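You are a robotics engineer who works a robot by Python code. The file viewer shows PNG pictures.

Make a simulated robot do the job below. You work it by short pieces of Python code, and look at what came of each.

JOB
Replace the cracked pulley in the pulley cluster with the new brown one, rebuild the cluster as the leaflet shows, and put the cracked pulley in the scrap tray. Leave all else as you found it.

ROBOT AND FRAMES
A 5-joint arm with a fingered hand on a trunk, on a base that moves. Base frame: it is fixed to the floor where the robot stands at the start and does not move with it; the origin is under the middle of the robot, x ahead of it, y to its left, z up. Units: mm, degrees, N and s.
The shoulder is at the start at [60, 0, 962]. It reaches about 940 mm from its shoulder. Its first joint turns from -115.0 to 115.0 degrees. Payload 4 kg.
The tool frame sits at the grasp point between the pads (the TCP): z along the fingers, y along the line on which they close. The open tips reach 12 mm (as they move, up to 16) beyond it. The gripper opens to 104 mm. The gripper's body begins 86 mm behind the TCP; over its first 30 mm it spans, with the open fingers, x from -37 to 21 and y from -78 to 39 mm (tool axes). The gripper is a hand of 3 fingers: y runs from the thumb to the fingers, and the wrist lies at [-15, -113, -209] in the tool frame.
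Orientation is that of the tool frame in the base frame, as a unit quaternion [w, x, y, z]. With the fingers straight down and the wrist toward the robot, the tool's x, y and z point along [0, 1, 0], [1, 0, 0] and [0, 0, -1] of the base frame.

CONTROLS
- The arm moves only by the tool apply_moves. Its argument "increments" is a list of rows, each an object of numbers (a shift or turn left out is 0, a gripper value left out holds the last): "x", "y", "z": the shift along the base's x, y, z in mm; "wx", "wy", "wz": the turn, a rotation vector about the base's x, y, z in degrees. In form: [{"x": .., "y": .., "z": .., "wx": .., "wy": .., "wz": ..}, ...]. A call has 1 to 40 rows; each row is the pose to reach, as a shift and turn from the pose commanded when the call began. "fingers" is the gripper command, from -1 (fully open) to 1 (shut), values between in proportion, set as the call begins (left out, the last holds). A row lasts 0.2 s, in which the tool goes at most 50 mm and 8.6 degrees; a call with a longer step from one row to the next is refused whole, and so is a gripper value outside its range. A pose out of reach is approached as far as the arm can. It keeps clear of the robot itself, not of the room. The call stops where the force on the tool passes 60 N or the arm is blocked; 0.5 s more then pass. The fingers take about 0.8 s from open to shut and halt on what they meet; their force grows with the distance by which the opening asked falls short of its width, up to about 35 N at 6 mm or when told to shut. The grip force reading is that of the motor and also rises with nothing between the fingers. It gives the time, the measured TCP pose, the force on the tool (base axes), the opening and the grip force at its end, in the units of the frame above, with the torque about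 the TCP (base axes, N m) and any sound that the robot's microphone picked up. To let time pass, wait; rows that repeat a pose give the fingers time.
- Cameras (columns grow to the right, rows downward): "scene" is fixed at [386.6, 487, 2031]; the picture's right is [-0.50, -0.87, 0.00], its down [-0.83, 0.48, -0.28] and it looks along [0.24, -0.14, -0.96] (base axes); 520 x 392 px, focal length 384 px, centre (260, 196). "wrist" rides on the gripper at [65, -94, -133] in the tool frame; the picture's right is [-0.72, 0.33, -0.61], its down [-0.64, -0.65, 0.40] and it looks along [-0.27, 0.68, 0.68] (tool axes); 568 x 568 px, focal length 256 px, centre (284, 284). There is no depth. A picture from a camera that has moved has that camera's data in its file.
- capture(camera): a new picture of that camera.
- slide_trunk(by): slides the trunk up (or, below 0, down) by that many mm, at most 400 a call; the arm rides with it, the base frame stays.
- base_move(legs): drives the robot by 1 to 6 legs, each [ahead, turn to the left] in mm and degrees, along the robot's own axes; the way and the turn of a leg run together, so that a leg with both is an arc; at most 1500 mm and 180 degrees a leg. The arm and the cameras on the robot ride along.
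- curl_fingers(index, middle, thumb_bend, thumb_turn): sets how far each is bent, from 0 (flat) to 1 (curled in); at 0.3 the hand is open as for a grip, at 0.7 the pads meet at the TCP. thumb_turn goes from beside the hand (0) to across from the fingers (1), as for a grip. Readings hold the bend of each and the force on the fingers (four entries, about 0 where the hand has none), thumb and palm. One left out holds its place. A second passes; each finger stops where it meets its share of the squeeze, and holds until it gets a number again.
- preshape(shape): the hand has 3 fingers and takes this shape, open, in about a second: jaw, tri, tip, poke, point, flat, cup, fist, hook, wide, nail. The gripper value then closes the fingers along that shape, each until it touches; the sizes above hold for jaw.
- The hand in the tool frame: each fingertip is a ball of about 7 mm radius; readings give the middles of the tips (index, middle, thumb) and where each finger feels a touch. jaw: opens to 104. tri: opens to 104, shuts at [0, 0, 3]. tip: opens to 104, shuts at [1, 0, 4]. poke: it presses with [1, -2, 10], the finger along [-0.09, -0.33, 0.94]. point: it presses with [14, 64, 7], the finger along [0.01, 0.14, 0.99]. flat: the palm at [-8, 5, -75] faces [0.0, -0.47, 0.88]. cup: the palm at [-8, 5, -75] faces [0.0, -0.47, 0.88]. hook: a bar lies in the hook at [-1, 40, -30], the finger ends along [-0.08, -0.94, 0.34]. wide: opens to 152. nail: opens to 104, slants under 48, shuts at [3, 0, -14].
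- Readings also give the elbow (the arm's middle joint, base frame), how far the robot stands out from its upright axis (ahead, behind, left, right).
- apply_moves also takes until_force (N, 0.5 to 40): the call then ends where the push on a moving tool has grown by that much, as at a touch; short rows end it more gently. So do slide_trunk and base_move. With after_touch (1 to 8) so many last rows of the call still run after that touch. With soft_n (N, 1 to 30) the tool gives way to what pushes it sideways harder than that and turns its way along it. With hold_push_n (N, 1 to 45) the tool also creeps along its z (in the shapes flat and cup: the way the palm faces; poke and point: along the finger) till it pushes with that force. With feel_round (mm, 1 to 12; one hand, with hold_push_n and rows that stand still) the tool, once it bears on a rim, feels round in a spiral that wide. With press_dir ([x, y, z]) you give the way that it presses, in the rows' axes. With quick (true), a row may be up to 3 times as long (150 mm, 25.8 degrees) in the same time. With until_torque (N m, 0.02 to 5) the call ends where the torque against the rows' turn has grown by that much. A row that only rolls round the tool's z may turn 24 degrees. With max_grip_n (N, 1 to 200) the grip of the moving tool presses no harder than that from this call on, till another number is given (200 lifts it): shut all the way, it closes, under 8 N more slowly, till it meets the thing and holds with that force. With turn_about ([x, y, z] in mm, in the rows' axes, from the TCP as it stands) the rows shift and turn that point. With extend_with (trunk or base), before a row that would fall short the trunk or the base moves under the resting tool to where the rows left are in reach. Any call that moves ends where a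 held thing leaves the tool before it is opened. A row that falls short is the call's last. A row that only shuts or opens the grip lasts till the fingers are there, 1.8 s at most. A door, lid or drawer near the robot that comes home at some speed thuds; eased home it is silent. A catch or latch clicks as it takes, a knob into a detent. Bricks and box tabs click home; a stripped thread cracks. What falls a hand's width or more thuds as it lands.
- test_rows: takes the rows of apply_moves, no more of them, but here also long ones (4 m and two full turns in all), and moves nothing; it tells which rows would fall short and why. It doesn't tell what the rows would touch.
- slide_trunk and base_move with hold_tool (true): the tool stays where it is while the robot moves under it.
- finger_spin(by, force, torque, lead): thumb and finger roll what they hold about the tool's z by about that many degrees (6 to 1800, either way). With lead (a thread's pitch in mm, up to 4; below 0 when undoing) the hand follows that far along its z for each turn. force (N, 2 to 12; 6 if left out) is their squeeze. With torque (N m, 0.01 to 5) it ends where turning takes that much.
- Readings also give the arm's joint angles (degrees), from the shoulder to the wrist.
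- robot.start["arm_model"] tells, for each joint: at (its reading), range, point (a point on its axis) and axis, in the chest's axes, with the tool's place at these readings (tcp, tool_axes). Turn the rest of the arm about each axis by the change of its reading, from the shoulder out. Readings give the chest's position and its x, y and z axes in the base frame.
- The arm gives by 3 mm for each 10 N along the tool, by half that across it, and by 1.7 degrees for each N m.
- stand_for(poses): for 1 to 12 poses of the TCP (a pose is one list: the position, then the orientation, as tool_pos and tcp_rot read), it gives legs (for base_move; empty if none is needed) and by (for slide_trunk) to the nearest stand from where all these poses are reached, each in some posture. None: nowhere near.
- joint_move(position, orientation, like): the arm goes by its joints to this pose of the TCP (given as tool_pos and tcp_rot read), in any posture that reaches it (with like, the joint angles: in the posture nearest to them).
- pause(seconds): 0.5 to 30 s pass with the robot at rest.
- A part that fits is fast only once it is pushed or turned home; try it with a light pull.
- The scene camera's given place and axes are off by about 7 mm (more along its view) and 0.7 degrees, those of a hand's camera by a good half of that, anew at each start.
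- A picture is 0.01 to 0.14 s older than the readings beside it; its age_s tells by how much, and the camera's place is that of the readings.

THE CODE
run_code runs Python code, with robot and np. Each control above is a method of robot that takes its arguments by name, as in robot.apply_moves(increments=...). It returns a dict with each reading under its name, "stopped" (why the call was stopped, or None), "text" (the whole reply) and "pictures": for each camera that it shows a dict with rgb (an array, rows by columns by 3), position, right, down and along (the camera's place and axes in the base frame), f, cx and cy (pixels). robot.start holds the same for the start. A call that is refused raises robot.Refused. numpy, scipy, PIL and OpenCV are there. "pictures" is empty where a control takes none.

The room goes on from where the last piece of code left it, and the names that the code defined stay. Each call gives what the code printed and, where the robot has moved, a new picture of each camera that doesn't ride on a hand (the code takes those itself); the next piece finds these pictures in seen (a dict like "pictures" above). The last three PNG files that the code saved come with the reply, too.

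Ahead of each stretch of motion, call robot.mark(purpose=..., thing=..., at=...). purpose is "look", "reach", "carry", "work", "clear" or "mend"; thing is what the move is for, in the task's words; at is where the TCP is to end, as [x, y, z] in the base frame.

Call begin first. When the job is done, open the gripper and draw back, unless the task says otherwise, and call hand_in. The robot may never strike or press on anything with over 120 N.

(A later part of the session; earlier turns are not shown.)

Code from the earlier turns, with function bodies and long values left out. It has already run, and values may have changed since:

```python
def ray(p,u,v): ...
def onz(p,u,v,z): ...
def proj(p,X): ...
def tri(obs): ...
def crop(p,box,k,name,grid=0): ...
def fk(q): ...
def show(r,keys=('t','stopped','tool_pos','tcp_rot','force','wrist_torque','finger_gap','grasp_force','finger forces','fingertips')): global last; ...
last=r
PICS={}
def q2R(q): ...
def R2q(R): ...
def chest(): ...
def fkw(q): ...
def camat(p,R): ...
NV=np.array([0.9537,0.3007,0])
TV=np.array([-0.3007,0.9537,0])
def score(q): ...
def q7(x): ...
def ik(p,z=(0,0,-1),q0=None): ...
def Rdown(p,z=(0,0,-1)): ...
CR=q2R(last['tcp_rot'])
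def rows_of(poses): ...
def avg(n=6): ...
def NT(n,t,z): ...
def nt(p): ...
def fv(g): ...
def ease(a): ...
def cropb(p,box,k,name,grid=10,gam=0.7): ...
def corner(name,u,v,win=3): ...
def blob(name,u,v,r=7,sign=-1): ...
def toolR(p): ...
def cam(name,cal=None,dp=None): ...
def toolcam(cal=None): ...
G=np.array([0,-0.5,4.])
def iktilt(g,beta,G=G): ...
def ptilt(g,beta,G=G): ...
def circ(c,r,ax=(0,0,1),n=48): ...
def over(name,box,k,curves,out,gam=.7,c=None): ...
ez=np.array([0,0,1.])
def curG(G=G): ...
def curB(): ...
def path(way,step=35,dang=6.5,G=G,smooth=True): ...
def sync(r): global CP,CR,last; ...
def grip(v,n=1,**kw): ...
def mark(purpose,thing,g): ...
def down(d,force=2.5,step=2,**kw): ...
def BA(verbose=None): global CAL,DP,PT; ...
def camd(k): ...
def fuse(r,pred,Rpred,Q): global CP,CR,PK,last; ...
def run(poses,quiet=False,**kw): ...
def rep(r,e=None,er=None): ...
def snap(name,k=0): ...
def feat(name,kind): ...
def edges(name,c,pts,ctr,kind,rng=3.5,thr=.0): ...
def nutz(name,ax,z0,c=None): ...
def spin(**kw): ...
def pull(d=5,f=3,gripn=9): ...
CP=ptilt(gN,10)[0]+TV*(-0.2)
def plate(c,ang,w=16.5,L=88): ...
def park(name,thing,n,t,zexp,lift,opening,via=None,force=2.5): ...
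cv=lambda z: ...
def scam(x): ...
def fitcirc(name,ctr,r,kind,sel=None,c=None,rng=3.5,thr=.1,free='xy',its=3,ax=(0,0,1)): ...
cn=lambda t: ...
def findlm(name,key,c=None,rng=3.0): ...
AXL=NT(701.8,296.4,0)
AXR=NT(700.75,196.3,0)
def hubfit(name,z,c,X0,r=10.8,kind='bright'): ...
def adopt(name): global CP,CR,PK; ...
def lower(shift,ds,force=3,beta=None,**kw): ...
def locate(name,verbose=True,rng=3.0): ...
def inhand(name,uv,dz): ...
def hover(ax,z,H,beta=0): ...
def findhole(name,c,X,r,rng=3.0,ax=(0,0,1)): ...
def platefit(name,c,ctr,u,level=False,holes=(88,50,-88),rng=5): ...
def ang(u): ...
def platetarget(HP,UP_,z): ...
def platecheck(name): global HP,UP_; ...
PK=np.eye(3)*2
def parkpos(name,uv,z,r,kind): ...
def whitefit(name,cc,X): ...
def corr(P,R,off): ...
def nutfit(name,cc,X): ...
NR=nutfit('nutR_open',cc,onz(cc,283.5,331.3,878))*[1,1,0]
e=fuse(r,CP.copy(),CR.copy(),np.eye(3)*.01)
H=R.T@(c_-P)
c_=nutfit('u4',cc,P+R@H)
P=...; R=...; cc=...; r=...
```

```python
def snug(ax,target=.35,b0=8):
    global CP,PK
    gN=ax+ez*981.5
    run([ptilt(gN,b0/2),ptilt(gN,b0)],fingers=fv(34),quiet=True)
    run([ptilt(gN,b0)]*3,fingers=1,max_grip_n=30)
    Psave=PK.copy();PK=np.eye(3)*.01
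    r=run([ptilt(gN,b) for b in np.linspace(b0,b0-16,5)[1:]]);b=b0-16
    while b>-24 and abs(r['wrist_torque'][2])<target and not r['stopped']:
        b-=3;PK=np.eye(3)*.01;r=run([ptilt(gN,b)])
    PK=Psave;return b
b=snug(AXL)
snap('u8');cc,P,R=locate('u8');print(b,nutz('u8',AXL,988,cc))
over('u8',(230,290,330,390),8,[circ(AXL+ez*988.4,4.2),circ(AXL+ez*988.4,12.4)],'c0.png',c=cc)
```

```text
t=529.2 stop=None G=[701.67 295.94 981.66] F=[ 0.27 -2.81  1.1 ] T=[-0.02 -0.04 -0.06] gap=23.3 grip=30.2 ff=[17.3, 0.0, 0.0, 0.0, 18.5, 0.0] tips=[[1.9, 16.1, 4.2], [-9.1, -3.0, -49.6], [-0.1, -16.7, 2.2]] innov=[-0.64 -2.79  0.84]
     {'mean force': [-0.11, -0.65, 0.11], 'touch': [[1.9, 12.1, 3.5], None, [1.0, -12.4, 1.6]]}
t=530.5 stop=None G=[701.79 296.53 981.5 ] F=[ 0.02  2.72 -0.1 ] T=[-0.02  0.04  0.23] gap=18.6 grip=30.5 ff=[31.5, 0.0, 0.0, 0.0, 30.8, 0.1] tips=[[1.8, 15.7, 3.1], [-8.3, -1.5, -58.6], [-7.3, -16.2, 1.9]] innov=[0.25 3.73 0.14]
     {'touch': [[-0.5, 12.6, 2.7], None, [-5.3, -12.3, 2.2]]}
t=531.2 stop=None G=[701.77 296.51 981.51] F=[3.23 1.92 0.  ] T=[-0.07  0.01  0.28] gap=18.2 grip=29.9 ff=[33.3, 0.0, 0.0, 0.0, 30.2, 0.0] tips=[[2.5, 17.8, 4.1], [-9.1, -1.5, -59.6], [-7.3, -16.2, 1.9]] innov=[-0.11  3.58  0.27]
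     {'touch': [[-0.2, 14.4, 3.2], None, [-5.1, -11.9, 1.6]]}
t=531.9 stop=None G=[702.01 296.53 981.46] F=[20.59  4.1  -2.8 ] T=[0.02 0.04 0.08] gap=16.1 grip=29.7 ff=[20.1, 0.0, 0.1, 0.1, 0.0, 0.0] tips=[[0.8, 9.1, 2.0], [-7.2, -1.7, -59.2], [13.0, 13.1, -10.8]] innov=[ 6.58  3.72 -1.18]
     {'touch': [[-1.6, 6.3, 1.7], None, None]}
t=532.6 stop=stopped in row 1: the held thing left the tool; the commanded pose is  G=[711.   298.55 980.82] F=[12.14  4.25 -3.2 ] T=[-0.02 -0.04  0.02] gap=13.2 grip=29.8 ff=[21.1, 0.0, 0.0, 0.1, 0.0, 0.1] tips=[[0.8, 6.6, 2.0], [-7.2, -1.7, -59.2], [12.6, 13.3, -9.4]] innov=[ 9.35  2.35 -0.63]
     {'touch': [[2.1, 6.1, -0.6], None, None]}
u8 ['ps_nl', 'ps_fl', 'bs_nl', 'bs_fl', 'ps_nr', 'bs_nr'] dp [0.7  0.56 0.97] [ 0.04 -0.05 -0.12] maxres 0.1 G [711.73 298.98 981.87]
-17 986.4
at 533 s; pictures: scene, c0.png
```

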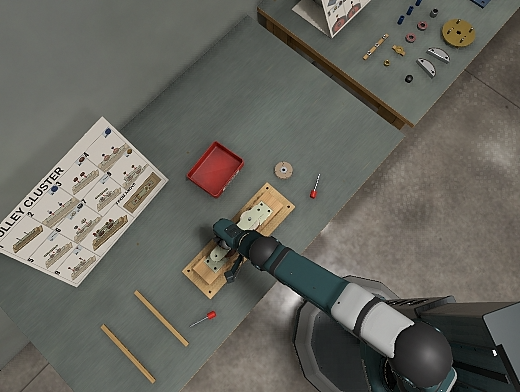

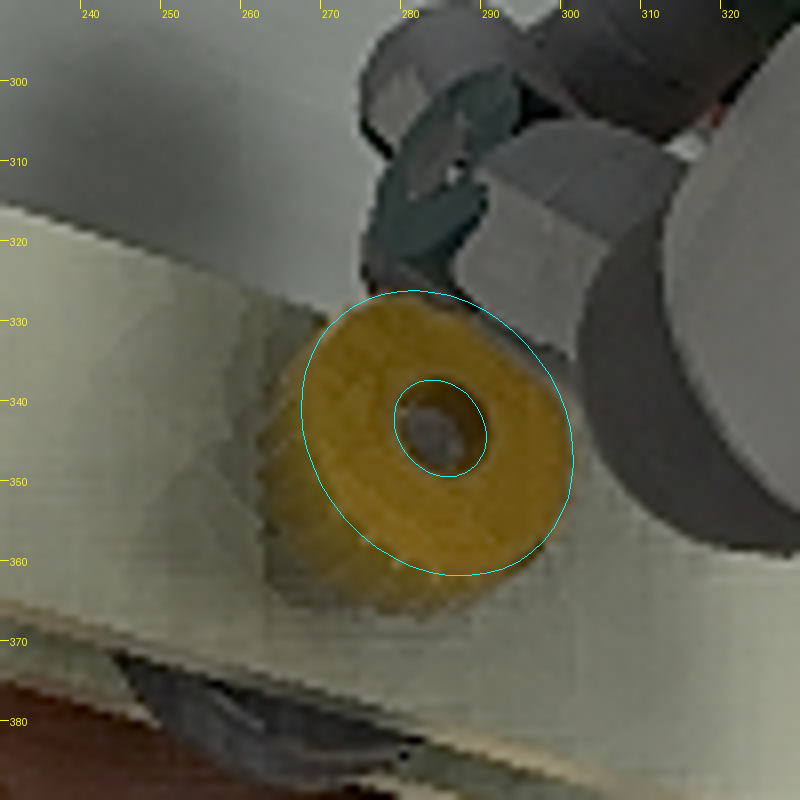

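```python
print(last['text'][-260:])
mark('mend','left nut',AXL+ez*1005)
PK=np.eye(3)*9
g=curG()
r=run([ptilt(g+NV*3+ez*2,-16),ptilt(g+NV*4+ez*10,-14),ptilt(g+NV*2+ez*22,-10),ptilt(AXL+NV*4+ez*1008,-5),ptilt(AXL+ez*1008,0),ptilt(AXL+ez*1008,4),ptilt(AXL+ez*1008,8)],max_grip_n=3)
r=robot.preshape(shape='jaw');e=fuse(r,CP.copy(),CR.copy(),np.eye(3)*.01);rep(r,e)
snap('u9');cc,P,R=locate('u9',rng=6);print(nutz('u9',AXL,988,cc))
over('u9',(200,280,345,420),7,[circ(AXL+ez*988.4,4.2),circ(AXL+ez*988.4,12.4)],'c0.png',c=cc)
```

```text
stands out: [440.0, 286.0, 326.0, 518.0]
chest position: [44.8, 195.2, 1062.6]
chest axes: [[0.2193, 0.9757, -0.0012], [-0.9757, 0.2193, 0.0017], [0.0019, 0.0008, 1.0]]
stopped in row 1: the held thing left the tool; the commanded pose is now the measured one
Traceback (most recent call last):
  File "code109", line 6, in <module>
    r=run([ptilt(g+NV*3+ez*2,-16),ptilt(g+NV*4+ez*10,-14),ptilt(g+NV*2+ez*22,-10),ptilt(AXL+NV*4+ez*1008,-5),ptilt(AXL+ez*1008,0),ptilt(AXL+ez*1008,4),ptilt(AXL+ez*1008,8)],max_grip_n=3)
  File "code29", line 15, in run
    r=robot.apply_moves(increments=rows_of(poses),**kw)
Refused: row 5 steps farther than a row can; nothing moved
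at 533 s; pictures: scene
```

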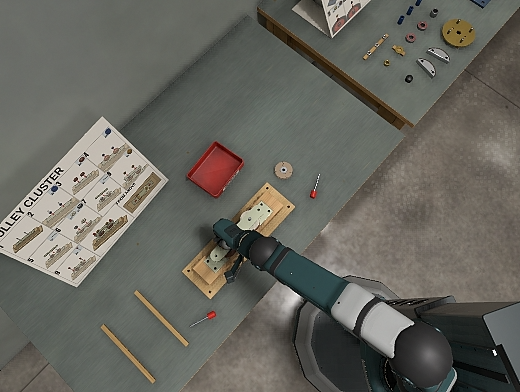

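```python
r=run([ptilt(g+NV*3+ez*2,-16),ptilt(g+NV*4+ez*10,-14),ptilt(g+NV*2+ez*22,-10),ptilt(AXL+NV*4+ez*1008,-6),ptilt(AXL+ez*1008,-2),ptilt(AXL+ez*1008,2),ptilt(AXL+ez*1008,6),ptilt(AXL+ez*1008,8)],max_grip_n=3)
r=robot.preshape(shape='jaw');e=fuse(r,CP.copy(),CR.copy(),np.eye(3)*.01);rep(r,e)
snap('u9');cc,P,R=locate('u9',rng=6);print(nutz('u9',AXL,988,cc))
over('u9',(200,280,345,420),7,[circ(AXL+ez*988.4,4.2),circ(AXL+ez*988.4,12.4)],'c0.png',c=cc)
```

```text
t=537.1 stop=None G=[ 697.34  296.01 1010.15] F=[-0.16 -0.16 -0.3 ] T=[-0.02 -0.02  0.03] gap=0.0 grip=3.5 ff=[0.0, 0.0, 0.1, 0.0, 0.0, 0.0] tips=[[1.9, 3.6, 4.0], [-7.6, -2.2, -53.9], [1.4, -8.5, 2.6]] innov=[-4.82 -0.42  2.34]
t=538.0 stop=None G=[ 697.2   295.98 1010.19] F=[ 0.26 -0.19 -0.2 ] T=[-0.   -0.04  0.01] gap=95.2 grip=0.1 ff=[0.1, 0.0, 0.0, 0.1, 0.0, 0.0] tips=[[5.3, 54.4, 4.3], [-10.9, 51.3, 3.9], [0.4, -55.7, 2.4]] innov=[-0.3  -0.06  0.09]
u9 ['ps_nl', 'ps_fl', 'holeB', 'bs_nl', 'bs_fl', 'ps_nr'] dp [ 0.96 -0.22  0.09] [ 0.08 -0.02 -0.05] maxres 0.23 G [ 698.2   295.82 1010.31]
987.48
at 538 s; pictures: scene, c0.png
```

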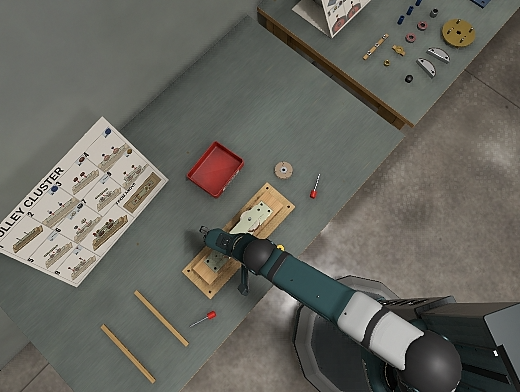

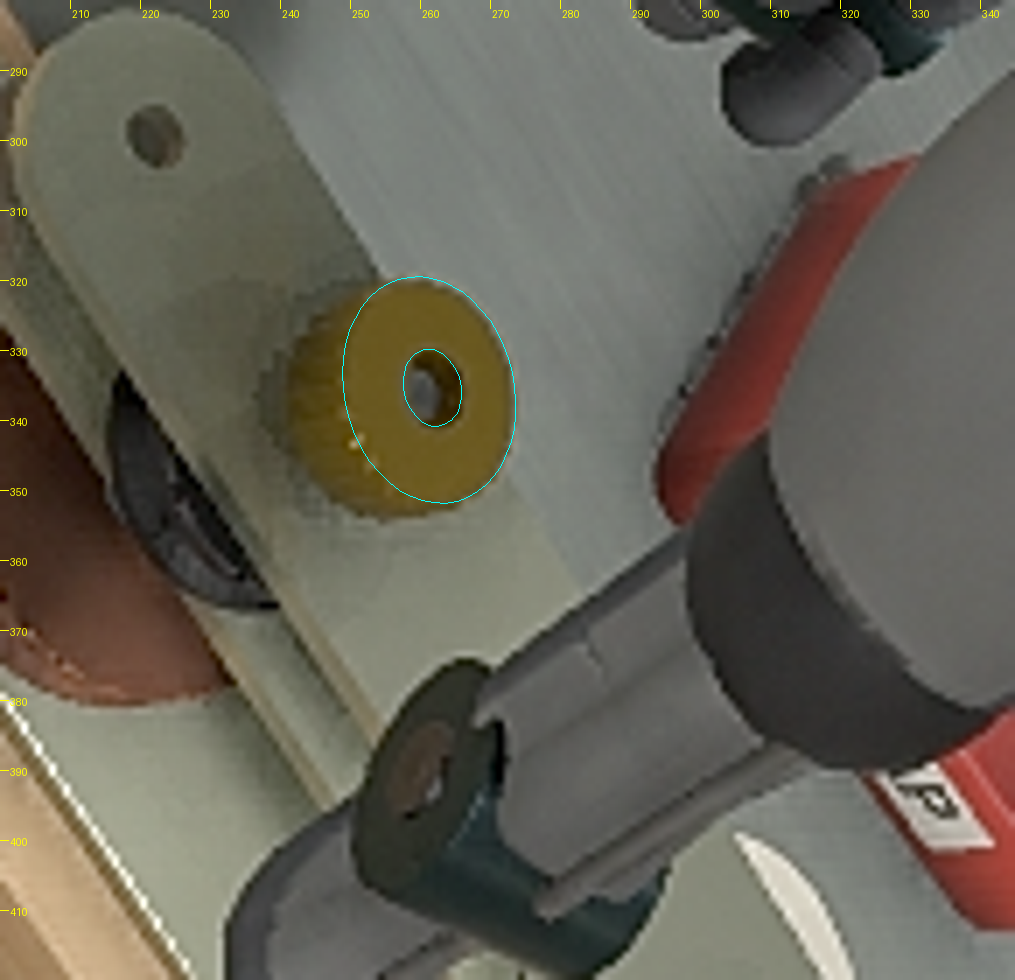

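```python
GJ=np.array([-2,-0.8,3.7])
def snug3(ax,target=.36,b0=8):
    global PK
    gN=ax+ez*982
    run([(CP,CR)]+path([(gN+ez*12,b0),(gN,b0)],step=9,G=GJ),fingers=fv(40),max_grip_n=30)
    run([ptilt(gN,b0,GJ)]*3,fingers=1,max_grip_n=30)
    Psave=PK.copy();PK=np.eye(3)*.01
    r=run([ptilt(gN,b,GJ) for b in np.linspace(b0,b0-9,4)[1:]]);b=b0-9;tm=abs(r['wrist_torque'][2])
    while b>-14 and tm<target and not r['stopped']:
        b-=2.5;PK=np.eye(3)*.01;r=run([ptilt(gN,b,GJ)]);t_=abs(r['wrist_torque'][2])
        if t_<tm-.08: break
        tm=max(tm,t_)
    PK=Psave;return b,tm
mark('work','left nut',AXL+ez*982)
b,tm=snug3(AXL)
snap('u10');cc,P,R=locate('u10',rng=6);print(b,tm)
over('u10',(230,290,330,390),8,[circ(AXL+ez*988.4,4.2),circ(AXL+ez*988.4,12.4)],'c0.png',c=cc)
```

```text
t=541.1 stop=None G=[701.8  298.9  981.36] F=[-0.51  0.05  0.3 ] T=[-0.01 -0.02  0.02] gap=39.9 grip=0.1 ff=[0.1, 0.0, 0.1, 0.0, 0.1, 0.0] tips=[[5.6, 27.1, 3.9], [-10.9, 27.0, 3.9], [0.1, -28.1, 2.8]] innov=[ 0.94  1.68 -0.19]
t=542.2 stop=None G=[701.5  298.21 981.46] F=[1.64 0.22 0.1 ] T=[-0.01  0.01  0.03] gap=16.6 grip=11.1 ff=[1.1, 1.4, 0.0, 0.1, 1.3, 0.0] tips=[[5.8, 16.3, 5.8], [-10.8, 14.9, 3.8], [0.4, -20.6, 4.0]] innov=[ 0.06 -0.45  0.11]
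     {'mean force': [0.14, 0.28, 0.0], 'touch': [[4.1, 10.2, 4.6], [-8.7, 10.1, 4.0], [-1.2, -13.5, 3.4]]}
t=544.0 stop=None G=[701.89 298.41 981.71] F=[0.01 3.04 0.8 ] T=[ 0.02 -0.04  0.13] gap=11.5 grip=30.1 ff=[19.5, 9.7, 0.1, 0.0, 30.1, 0.1] tips=[[8.3, 11.8, 4.2], [-10.8, 14.9, 3.8], [-1.9, -17.4, 2.9]] innov=[-0.69  0.11 -0.73]
     {'touch': [[7.0, 8.9, 3.7], [-10.4, 9.9, 4.1], [-1.8, -13.1, 3.4]]}
t=544.7 stop=None G=[702.02 298.42 981.8 ] F=[ 1.69  1.04 -2.1 ] T=[-0.02 -0.04  0.22] gap=11.6 grip=29.8 ff=[21.0, 10.9, 0.0, 0.0, 30.6, 0.0] tips=[[8.3, 12.5, 5.7], [-10.8, 14.9, 3.8], [-3.0, -17.3, 2.8]] innov=[-0.82  0.32 -0.62]
     {'touch': [[5.9, 9.3, 3.5], [-8.3, 11.0, 3.9], [-1.5, -13.0, 3.3]]}
t=545.2 stop=None G=[702.13 298.41 981.89] F=[ 0.14  1.11 -3.  ] T=[-0.03 -0.07  0.31] gap=11.5 grip=29.8 ff=[24.2, 11.6, 0.0, 0.0, 32.5, 0.0] tips=[[7.5, 13.2, 4.9], [-13.1, 15.7, 3.8], [-3.0, -17.3, 2.8]] innov=[-0.89  0.63 -0.59]
     {'touch': [[6.0, 10.5, 3.8], [-8.5, 9.9, 4.4], [-2.4, -13.7, 2.9]]}
t=546.2 stop=stopped in row 1: the held thing left the tool; the commanded pose is  G=[710.31 301.43 982.44] F=[11.58  3.48 -2.4 ] T=[-0.01 -0.06  0.11] gap=4.5 grip=29.2 ff=[25.9, 8.0, 0.0, 0.0, 0.0, 0.1] tips=[[5.6, 4.9, 2.7], [-11.2, 7.6, 1.8], [13.6, 8.8, -6.4]] innov=[8.01 3.06 0.44]
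     {'touch': [[7.1, 4.8, -0.6], [-9.9, 3.1, 2.7], None]}
u10 ['ps_nl', 'ps_fl', 'bs_nl', 'bs_fl', 'ps_nr', 'bs_nr'] dp [ 0.74  0.54 -1.04] [ 0.06 -0.13  0.02] maxres 0.16 G [711.44 302.07 981.62]
-8.5 0.31
at 546 s; pictures: scene, c0.png
```

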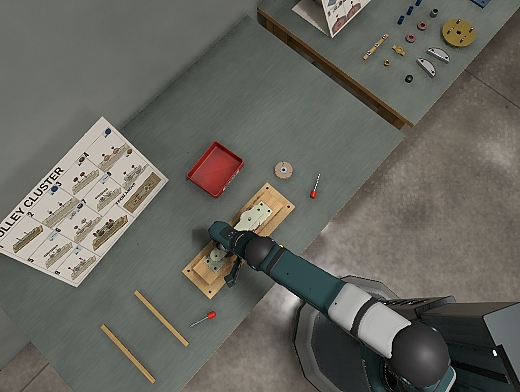

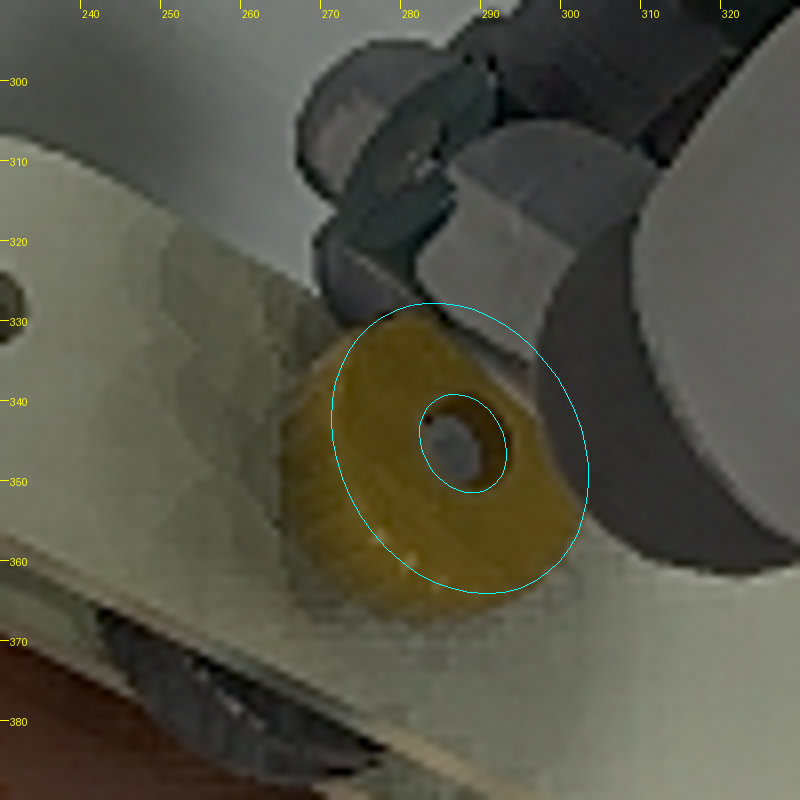

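```python
import inspect
print(nt(curG()),curB())
```

```text
[710.31 301.43 982.44] -8.56880316902725
at 546 s; pictures: none, as the robot has not moved
```

```python
print(last['text'])
snap('s0',2)
```

```text
t: 546.2
tool_pos: [587.4, 500.6, 986.4]
tcp_rot: [-0.056, 0.63, 0.773, 0.051]
force: [10.0, 6.8, -2.4]
wrist_torque: [0.01, -0.06, 0.11]
finger_gap: 4.5
grasp_force: 29.2
shape: jaw
bend: [0.71, 0.7, 0.76, 0.96]
finger forces: [25.9, 8.0, 0.0, 0.0, 0.0, 0.1]
fingertips: [[5.6, 4.9, 2.7], [-11.2, 7.6, 1.8], [13.6, 8.8, -6.4]]
touch: [[7.1, 4.8, -0.6], [-9.9, 3.1, 2.7], -]
joint angles: [54.5, 20.3, 0.0, 105.6, 0.0, 15.7, 14.0]
elbow: [198.9, 311.3, 1367.0]
joints allow a turn about the tool's z of: [0.0, 0.0]
trunk travel left (down, up): [-575.0, 415.0]
robot x, y, heading: [46.6, 195.0, 77.3]
stands out: [447.0, 286.0, 326.0, 519.0]
chest position: [44.5, 195.3, 1061.9]
chest axes: [[0.2196, 0.9756, -0.0013], [-0.9756, 0.2196, 0.0012], [0.0014, 0.001, 1.0]]
stopped in row 1: the held thing left the tool; the commanded pose is now the measured one
at 546 s; pictures: s0.png
```

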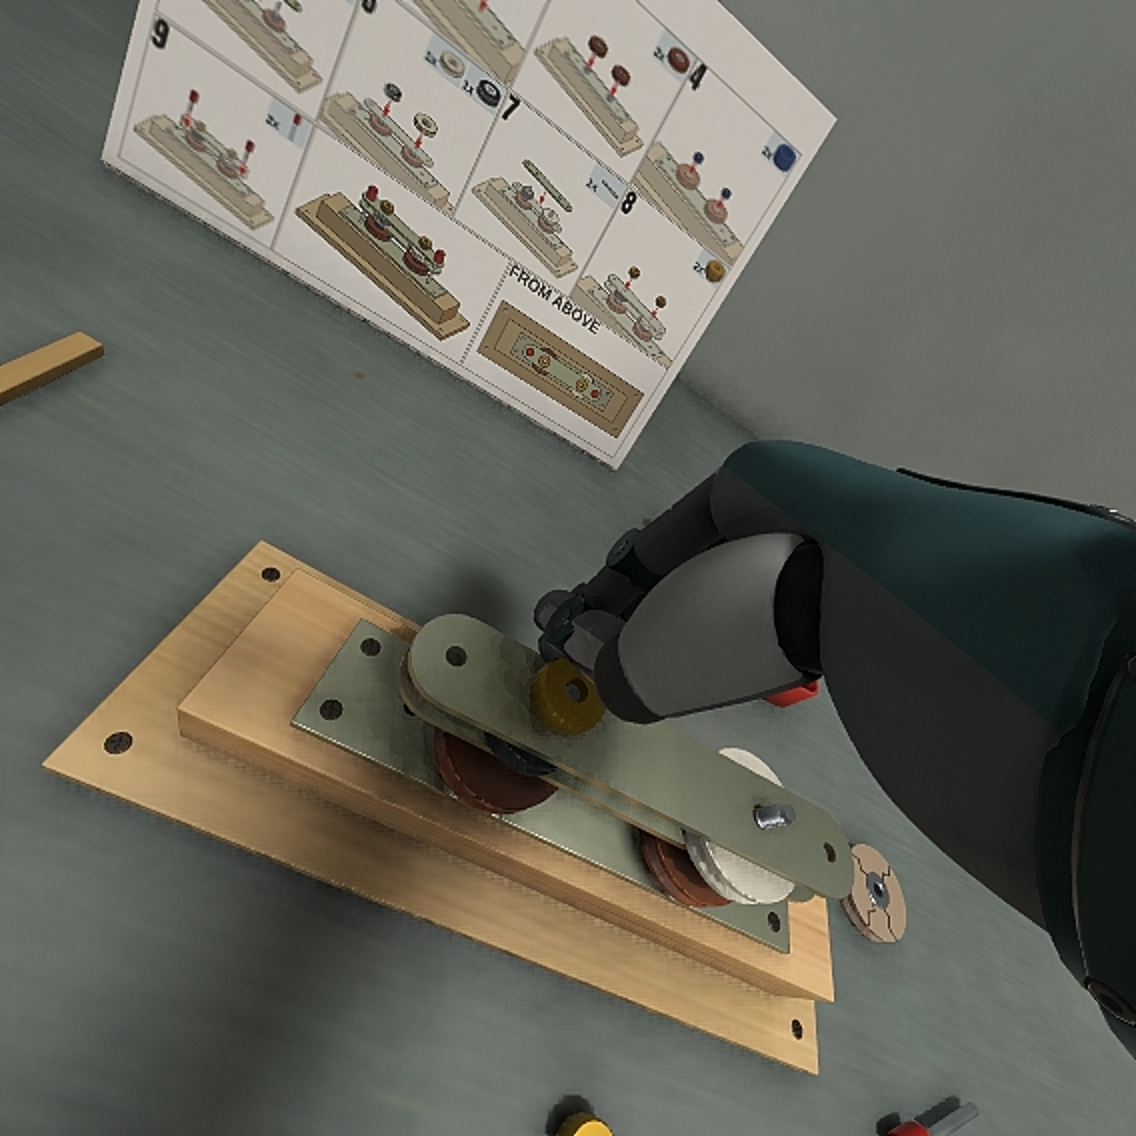

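```python
PK=np.eye(3)*9
g=curG()
mark('mend','hand off the left nut',g+NT(3,0,26)-NT(0,0,0))
o=NT(0,0,0)
rows=[ptilt(g+NV*3+ez*1,-8.5),ptilt(g+NV*3.5+ez*5,-8),ptilt(g+NV*3.5+ez*13,-6.5),ptilt(g+NV*2+ez*25,-4),ptilt(g-NV*6-TV*4+ez*34,-1.5)]
r=run(rows,max_grip_n=3)
snap('s1',1)
print(o)
```

```text
t=548.4 stop=None G=[ 700.37  296.8  1017.14] F=[0.  0.  0.7] T=[0.   0.01 0.  ] gap=0.1 grip=3.3 ff=[0.1, 0.0, 0.0, 0.1, 0.1, 0.0] tips=[[5.8, 3.6, 4.6], [-10.8, 1.4, 3.6], [-0.2, -6.1, 3.6]] innov=[-4.29 -0.69  0.76]
[0. 0. 0.]
at 549 s; pictures: scene, s1.png
```

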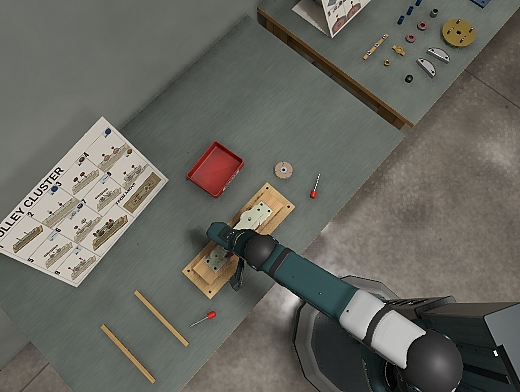

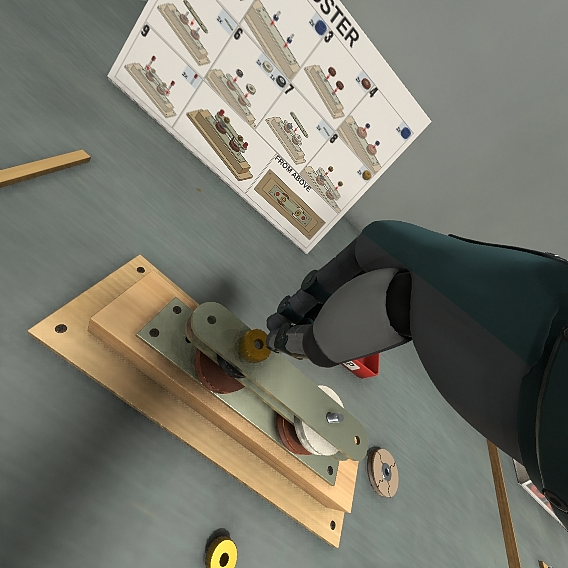

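```python
mark('reach','right nut',NT(587.2,190,905))
r=robot.preshape(shape='tip');fuse(r,CP.copy(),CR.copy(),np.eye(3)*.01)
print(nt(NR))
run(path([(NT(615,215,1005),0),(NT(587.2,190,945),0),(NT(587.2,190,900),0)],step=42),fingers=fv(44),max_grip_n=10)
snap('x1',2)
cc,P,R=locate('x1',rng=5)
X=nutfit('x1',cc,NT(587.2,190,878))
```

```text
[587.17 190.02   0.  ]
t=551.8 stop=None G=[586.71 190.5  899.89] F=[-0.37 -0.51  0.7 ] T=[ 0.03 -0.01  0.01] gap=43.7 grip=0.1 ff=[0.0, 0.1, 0.1, 0.1, 0.1, 0.0] tips=[[0.4, 28.8, 4.3], [-8.8, -3.1, -47.2], [-0.3, -29.3, 3.5]] innov=[-1.22  1.36 -0.3 ]
x1 ['ps_nl', 'ps_fl', 'holeB', 'bs_nl'] dp [-1.08  0.74 -0.12] [-0.06 -0.01  0.07] maxres 0.16 G [585.72 191.21 899.85]
   hole [586.99 190.   878.  ] [ 4.22 73.    0.07] rim [586.47 190.72 878.  ] [33.    0.09]
at 552 s; pictures: scene, x1.png
```

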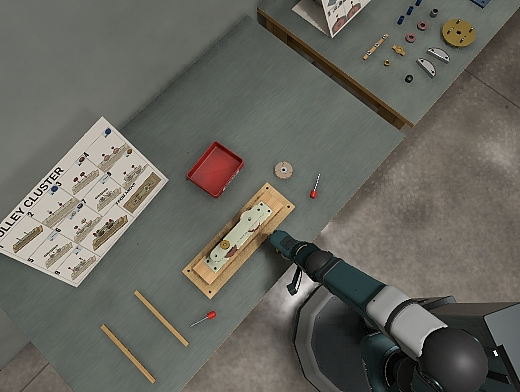

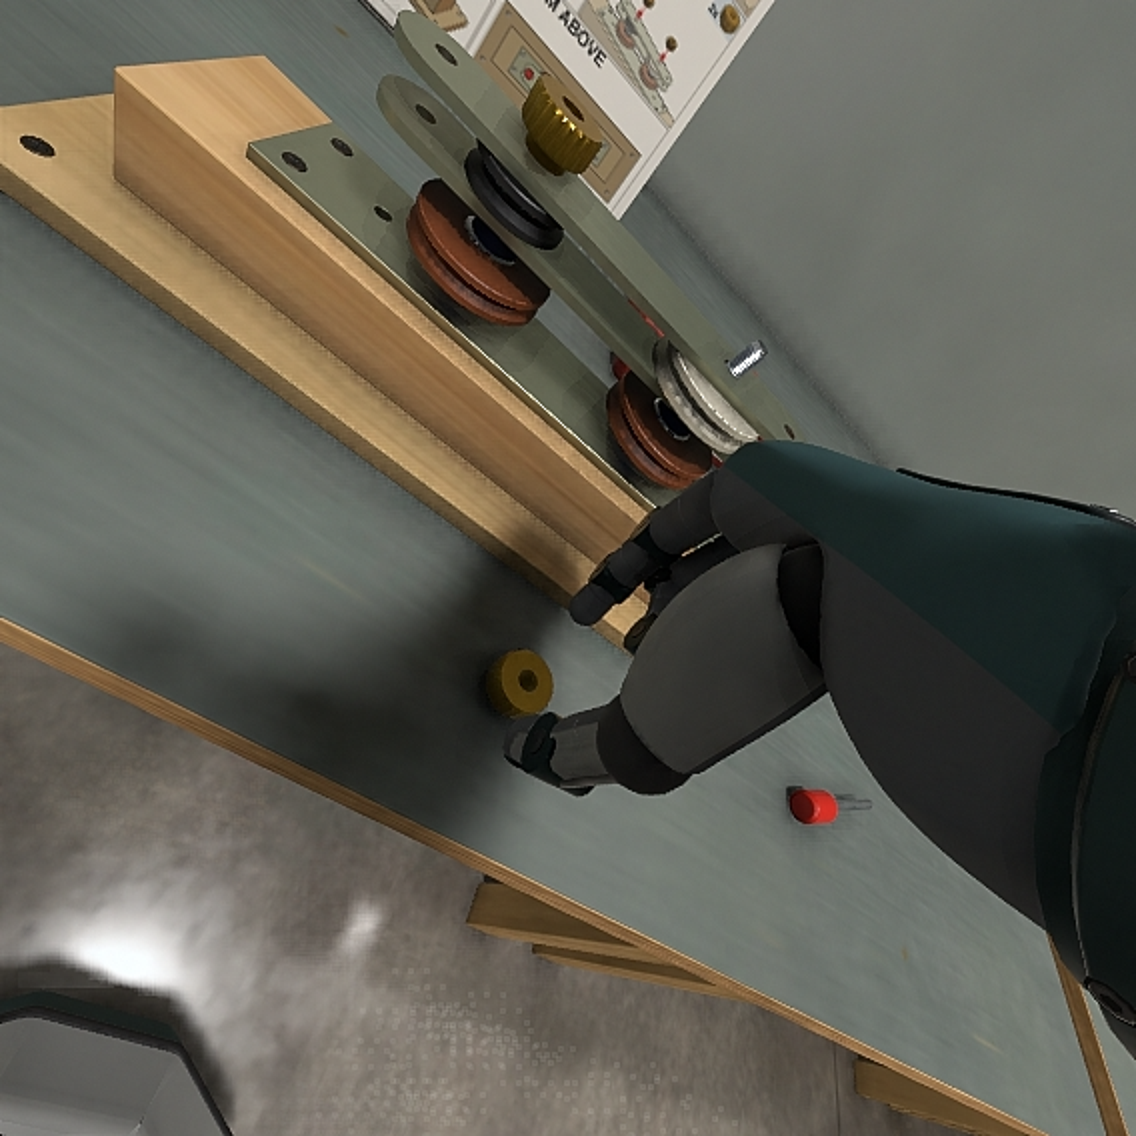

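```python
tgt=NT(586.9,190.2,872.3)
sh=(tgt-(P+R@G))*[1,1,0]*0.8
mark('reach','right nut',tgt)
dz=curG()[2]-872.3
r=lower(sh,[dz*.2,dz*.5,dz*.8,dz*.95,dz],force=4,beta=0)
snap('x2',0)
cc,P,R=locate('x2',rng=5)
X=nutfit('x2',cc,NT(587,190,878))
print('in tool',R.T@(X-P))
cropb(PICS['x2'],(220,270,340,390),8,'a.png')
```

```text
t=553.4 stop=None G=[588.16 190.16 872.33] F=[-0.27 -0.86 -0.1 ] T=[0.01 0.02 0.  ] gap=43.7 grip=0.0 ff=[0.0, 0.0, 0.0, 0.0, 0.1, 0.1] tips=[[0.4, 28.8, 4.3], [-8.8, -3.1, -47.2], [-0.3, -29.3, 3.5]] innov=[1.77 1.62 0.1 ]
x2 ['ps_nl', 'ps_fl', 'holeB'] dp [0.64 0.22 0.58] [ 0.   -0.02 -0.03] maxres 0.12 G [588.8  190.33 872.95]
   hole [587.88 188.96 878.  ] [ 4.29 73.    0.09] rim [587.46 189.59 878.  ] [33.    0.09]
in tool [-1.46 -1.26 -1.06]
at 553 s; pictures: scene, a.png
```

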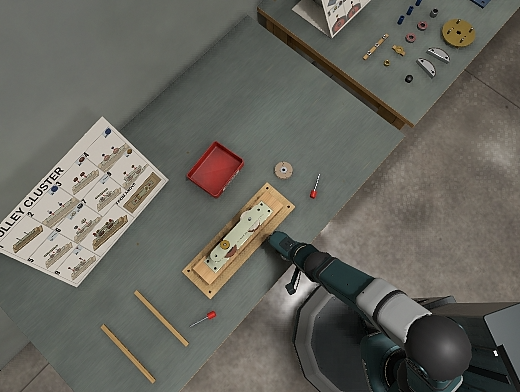

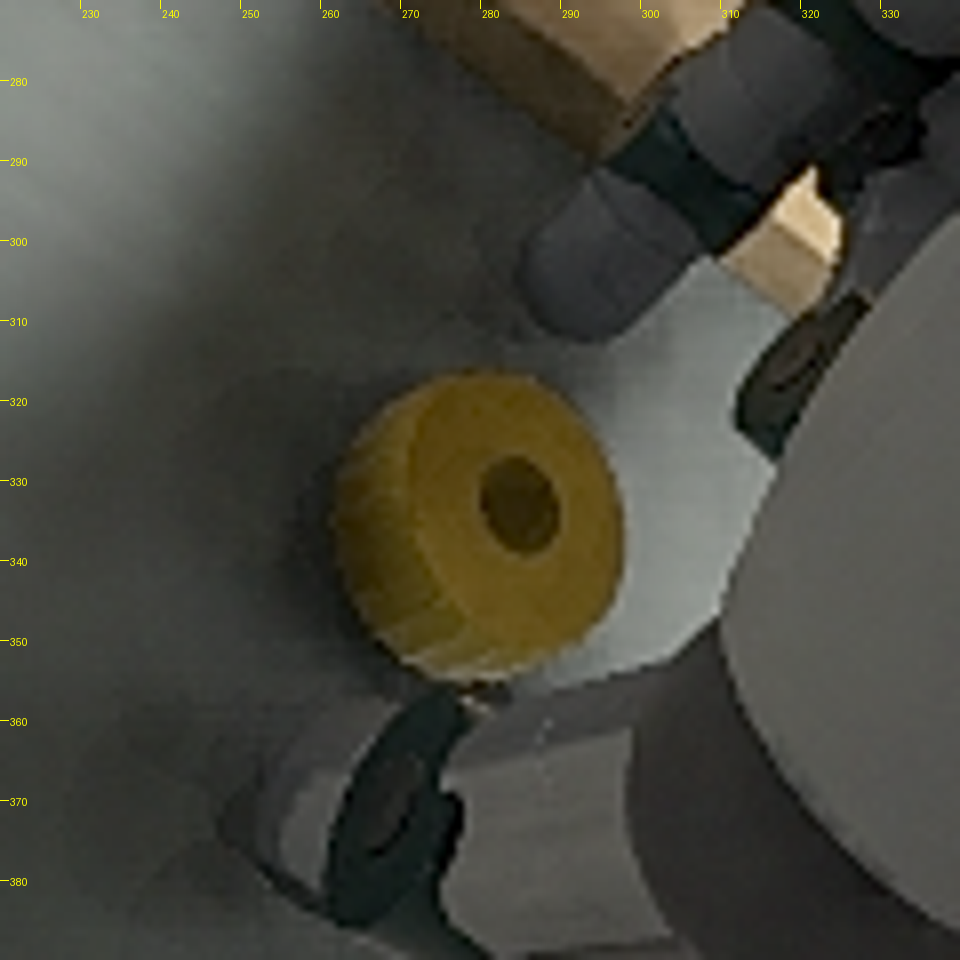

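```python
print('left H',H)
HLn=H.copy()
mark('reach','right nut',curG())
r=grip(1,max_grip_n=10)
snap('x3',0)
cc,P,R=locate('x3',rng=5)
X=nutfit('x3',cc,NT(588,189.5,878))
H=R.T@(X-P);print('in tool',H)
cropb(PICS['x3'],(220,270,340,390),8,'a.png')
```

```text
left H [-0.78 -0.83 -2.92]
t=555.1 stop=None G=[588.41 190.46 872.32] F=[-0.41  0.02  0.8 ] T=[ 0.03  0.   -0.01] gap=21.4 grip=9.5 ff=[9.0, 0.0, 0.0, 0.0, 9.0, 0.1] tips=[[0.5, 15.5, 3.8], [-8.5, -3.3, -51.4], [-0.2, -19.1, 2.7]] innov=[ 1.07  1.21 -0.03]
     {'mean force': [-0.07, -0.11, 0.3], 'touch': [[1.0, 11.3, 4.4], None, [0.8, -13.5, 3.3]]}
x3 ['ps_nl', 'ps_fl', 'holeB'] dp [0.07 0.09 0.36] [-0.   -0.   -0.04] maxres 0.12 G [588.42 190.47 872.69]
   hole [586.8 189.1 878. ] [ 4.22 73.    0.11] rim [586.3  189.84 878.  ] [28.    0.12]
in tool [-1.52 -1.95 -1.31]
at 555 s; pictures: scene, a.png
```

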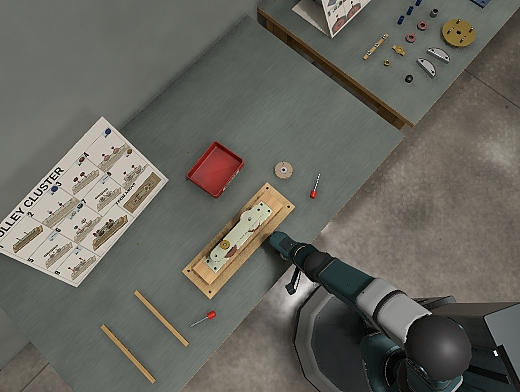

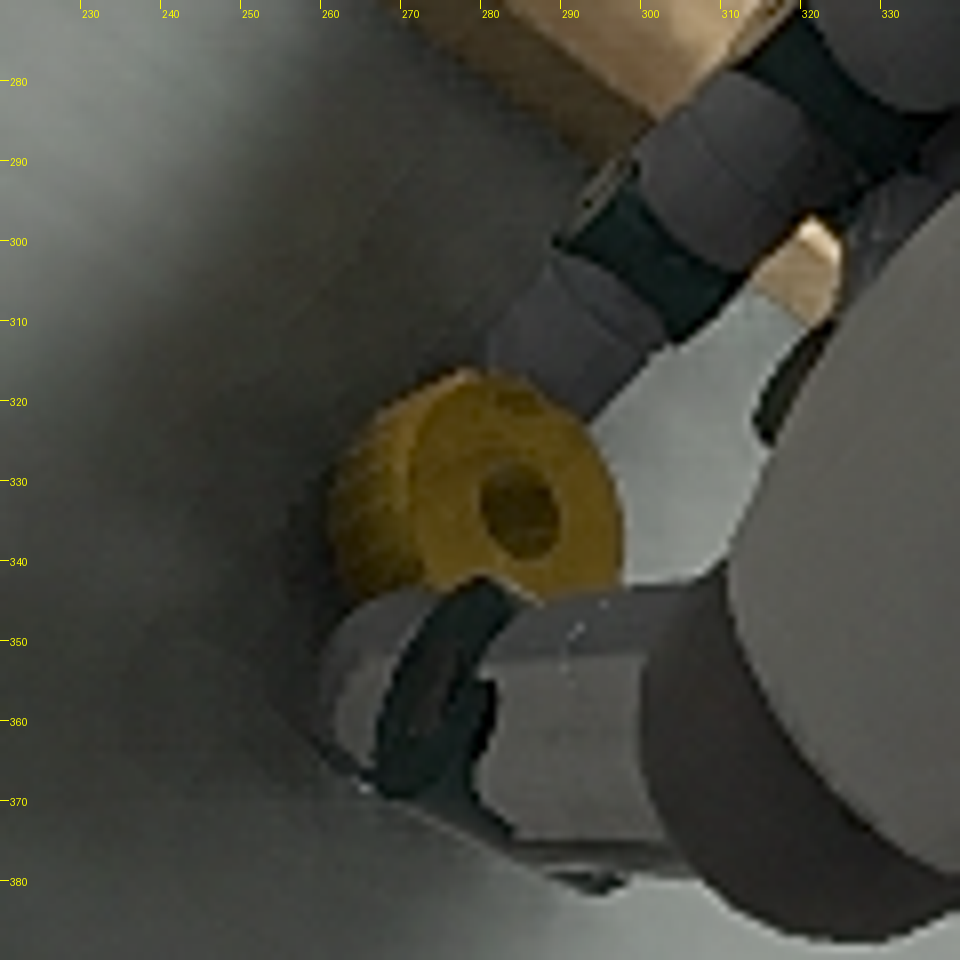

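```python
g=curG();tgt=hover(AXR,1003,H)
mark('carry','right nut',tgt)
run(path([(np.r_[g[:2],930],0),(NT(620,191,1025),0),(NT(690,196,1028),0),(tgt+ez*10,0),(tgt,0)],step=42))
snap('x4',0)
cc,P,R=locate('x4',rng=5)
X=nutfit('x4',cc,P+R@H);print('in tool',R.T@(X-P),'hole-axle',nt(X-AXR))
over('x4',(220,270,340,390),8,[circ(AXR+ez*985,4),circ(AXR+ez*971.6,4),circ(X,4.3),circ(X,12.4),circ(X-ez*17,4.3)],'a.png',c=cc)
```

```text
t=557.5 stop=None G=[ 702.26  197.1  1002.61] F=[-0.38 -0.2  -0.8 ] T=[ 0.02  0.   -0.03] gap=21.9 grip=9.9 ff=[9.3, 0.0, 0.0, 0.0, 9.2, 0.0] tips=[[-0.4, 15.8, 3.9], [-9.4, -1.1, -58.3], [-0.2, -19.1, 2.7]] innov=[-0.13 -2.33 -1.5 ]
     {'touch': [[1.3, 11.3, 4.6], None, [-0.2, -12.5, 3.2]]}
x4 ['ps_nl', 'ps_nr', 'bs_nr'] dp [ 0.89 -0.45 -0.54] [-0.01  0.01 -0.12] maxres 0.07 G [ 702.96  196.43 1002.06]
   hole [ 702.08  195.07 1007.37] [ 4.14 73.    0.17] rim [ 701.29  195.71 1007.37] [27.    0.13]
in tool [-1.42 -1.27 -1.31] hole-axle [   1.36   -1.22 1007.37]
at 558 s; pictures: scene, a.png
```

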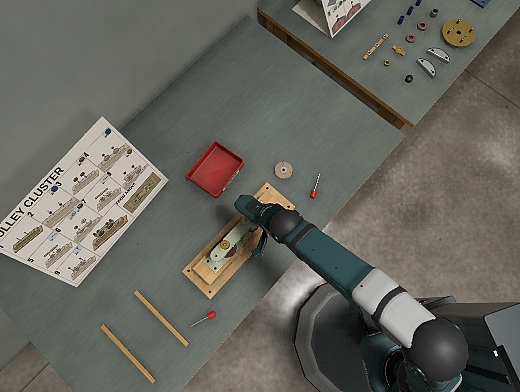

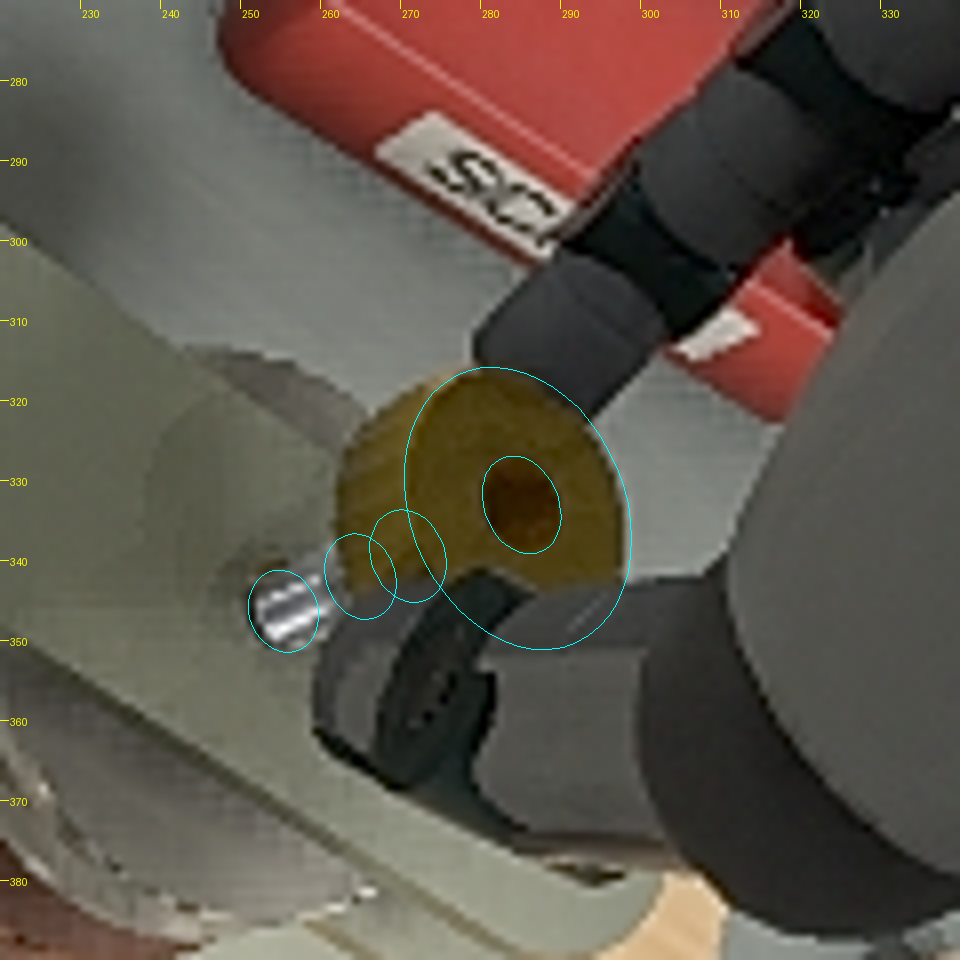

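```python
sh=-(X-AXR)*[1,1,0]*0.9
print(nt(sh))
mark('carry','right nut',curG()+sh-ez*15)
r=lower(sh,[2,4,6,8,10,12,13.5,15,16,17,18],force=3,beta=0)
snap('x5',0)
cc,P,R=locate('x5',rng=5)
X=nutfit('x5',cc,P+R@H);print('in tool',R.T@(X-P),'hole-axle',nt(X-AXR),nutz('x5',AXR,993,cc))
over('x5',(220,270,340,390),8,[circ(AXR+ez*985,4),circ(X,4.3),circ(X,12.4)],'a.png',c=cc)
```

```text
[-1.22  1.1  -0.  ]
t=559.9 stop=stopped in row 9: the force on the tool changed by as much as was aske G=[701.39 197.98 987.25] F=[ 0.72 -1.38 -2.7 ] T=[ 0.01 -0.    0.  ] gap=22.2 grip=9.7 ff=[9.5, 0.1, 0.0, 0.0, 8.2, 0.1] tips=[[0.3, 17.1, 4.4], [-9.4, -1.1, -58.3], [-0.7, -17.8, 2.5]] innov=[ 0.92 -0.46  2.59]
     {'touch': [[1.4, 11.7, 3.5], None, [0.1, -13.4, 2.9]]}
x5 ['ps_nl', 'ps_nr', 'bs_nr'] dp [ 0.54 -0.26  0.66] [ 0.01  0.   -0.12] maxres 0.03 G [701.77 197.54 987.91]
   hole [701.15 195.84 993.22] [ 4.18 73.    0.15] rim [700.29 196.31 993.22] [26.    0.18]
in tool [-1.74 -0.99 -1.31] hole-axle [  0.42  -0.46 993.22] 992.67
at 560 s; pictures: scene, a.png
```

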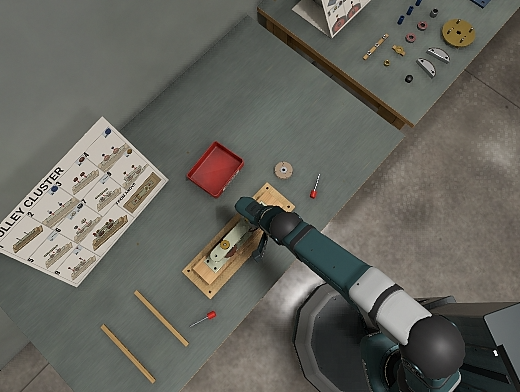

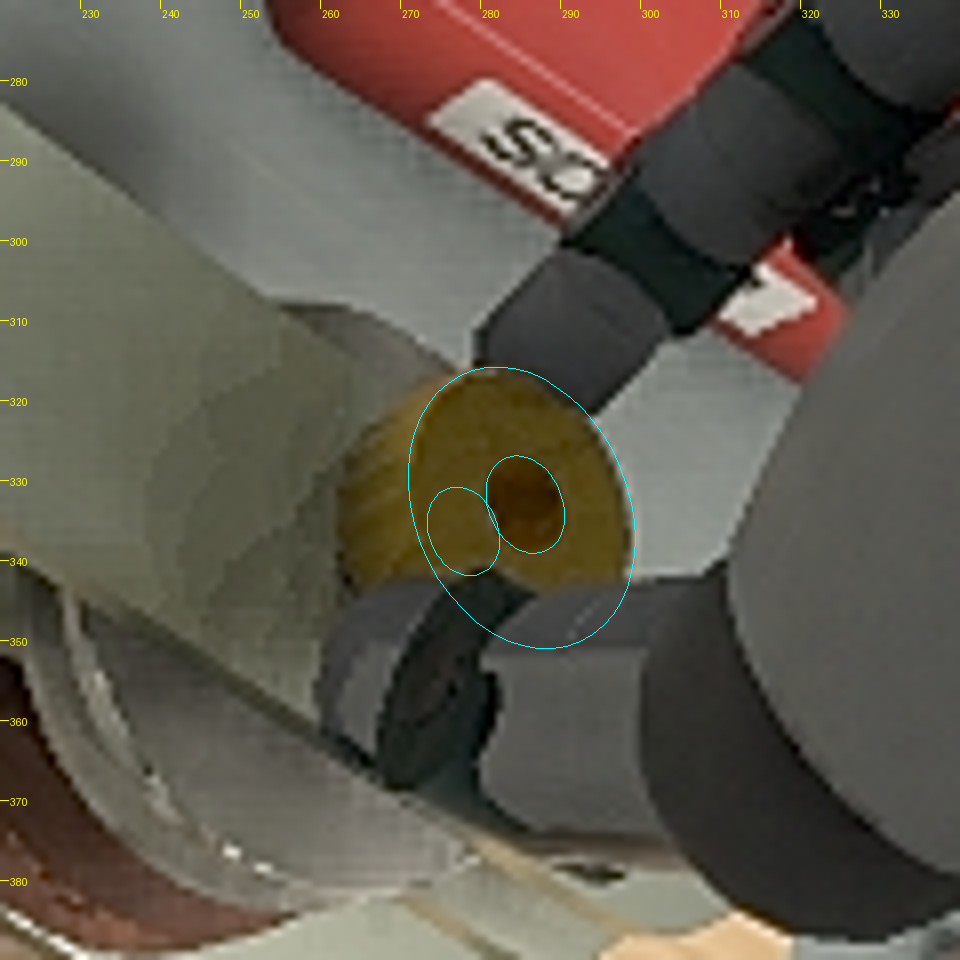

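```python
mark('work','right nut',curG())
r=spin(by=430,force=7)
print(r['text'].split('\n')[-1])
snap('x6',0)
cc,P,R=locate('x6',rng=5)
print(nutz('x6',AXR,991,cc))
over('x6',(220,270,340,390),8,[circ(AXR+ez*991,4.3),circ(AXR+ez*991,12.4)],'a.png',c=cc)
```

```text
t=582.3 stop=None G=[701.27 198.12 987.85] F=[ 0.29 -0.09 -0.8 ] T=[-0.    0.03  0.02] gap=30.0 grip=0.0 ff=[0.0, 0.1, 0.0, 0.0, 0.0, 0.0] tips=[[6.5, 20.6, 4.0], [-9.0, -2.9, -52.0], [-4.6, -21.2, 2.5]] innov=[-0.67  0.79  1.25]
     {'fingers rolled': 429.0, 'strokes': 11}
strokes: 11
x6 ['ps_nl', 'ps_nr', 'bs_nr'] dp [0.47 0.36 0.47] [ 0.01 -0.01 -0.06] maxres 0.06 G [701.69 198.41 988.33]
990.56
at 582 s; pictures: scene, a.png
```

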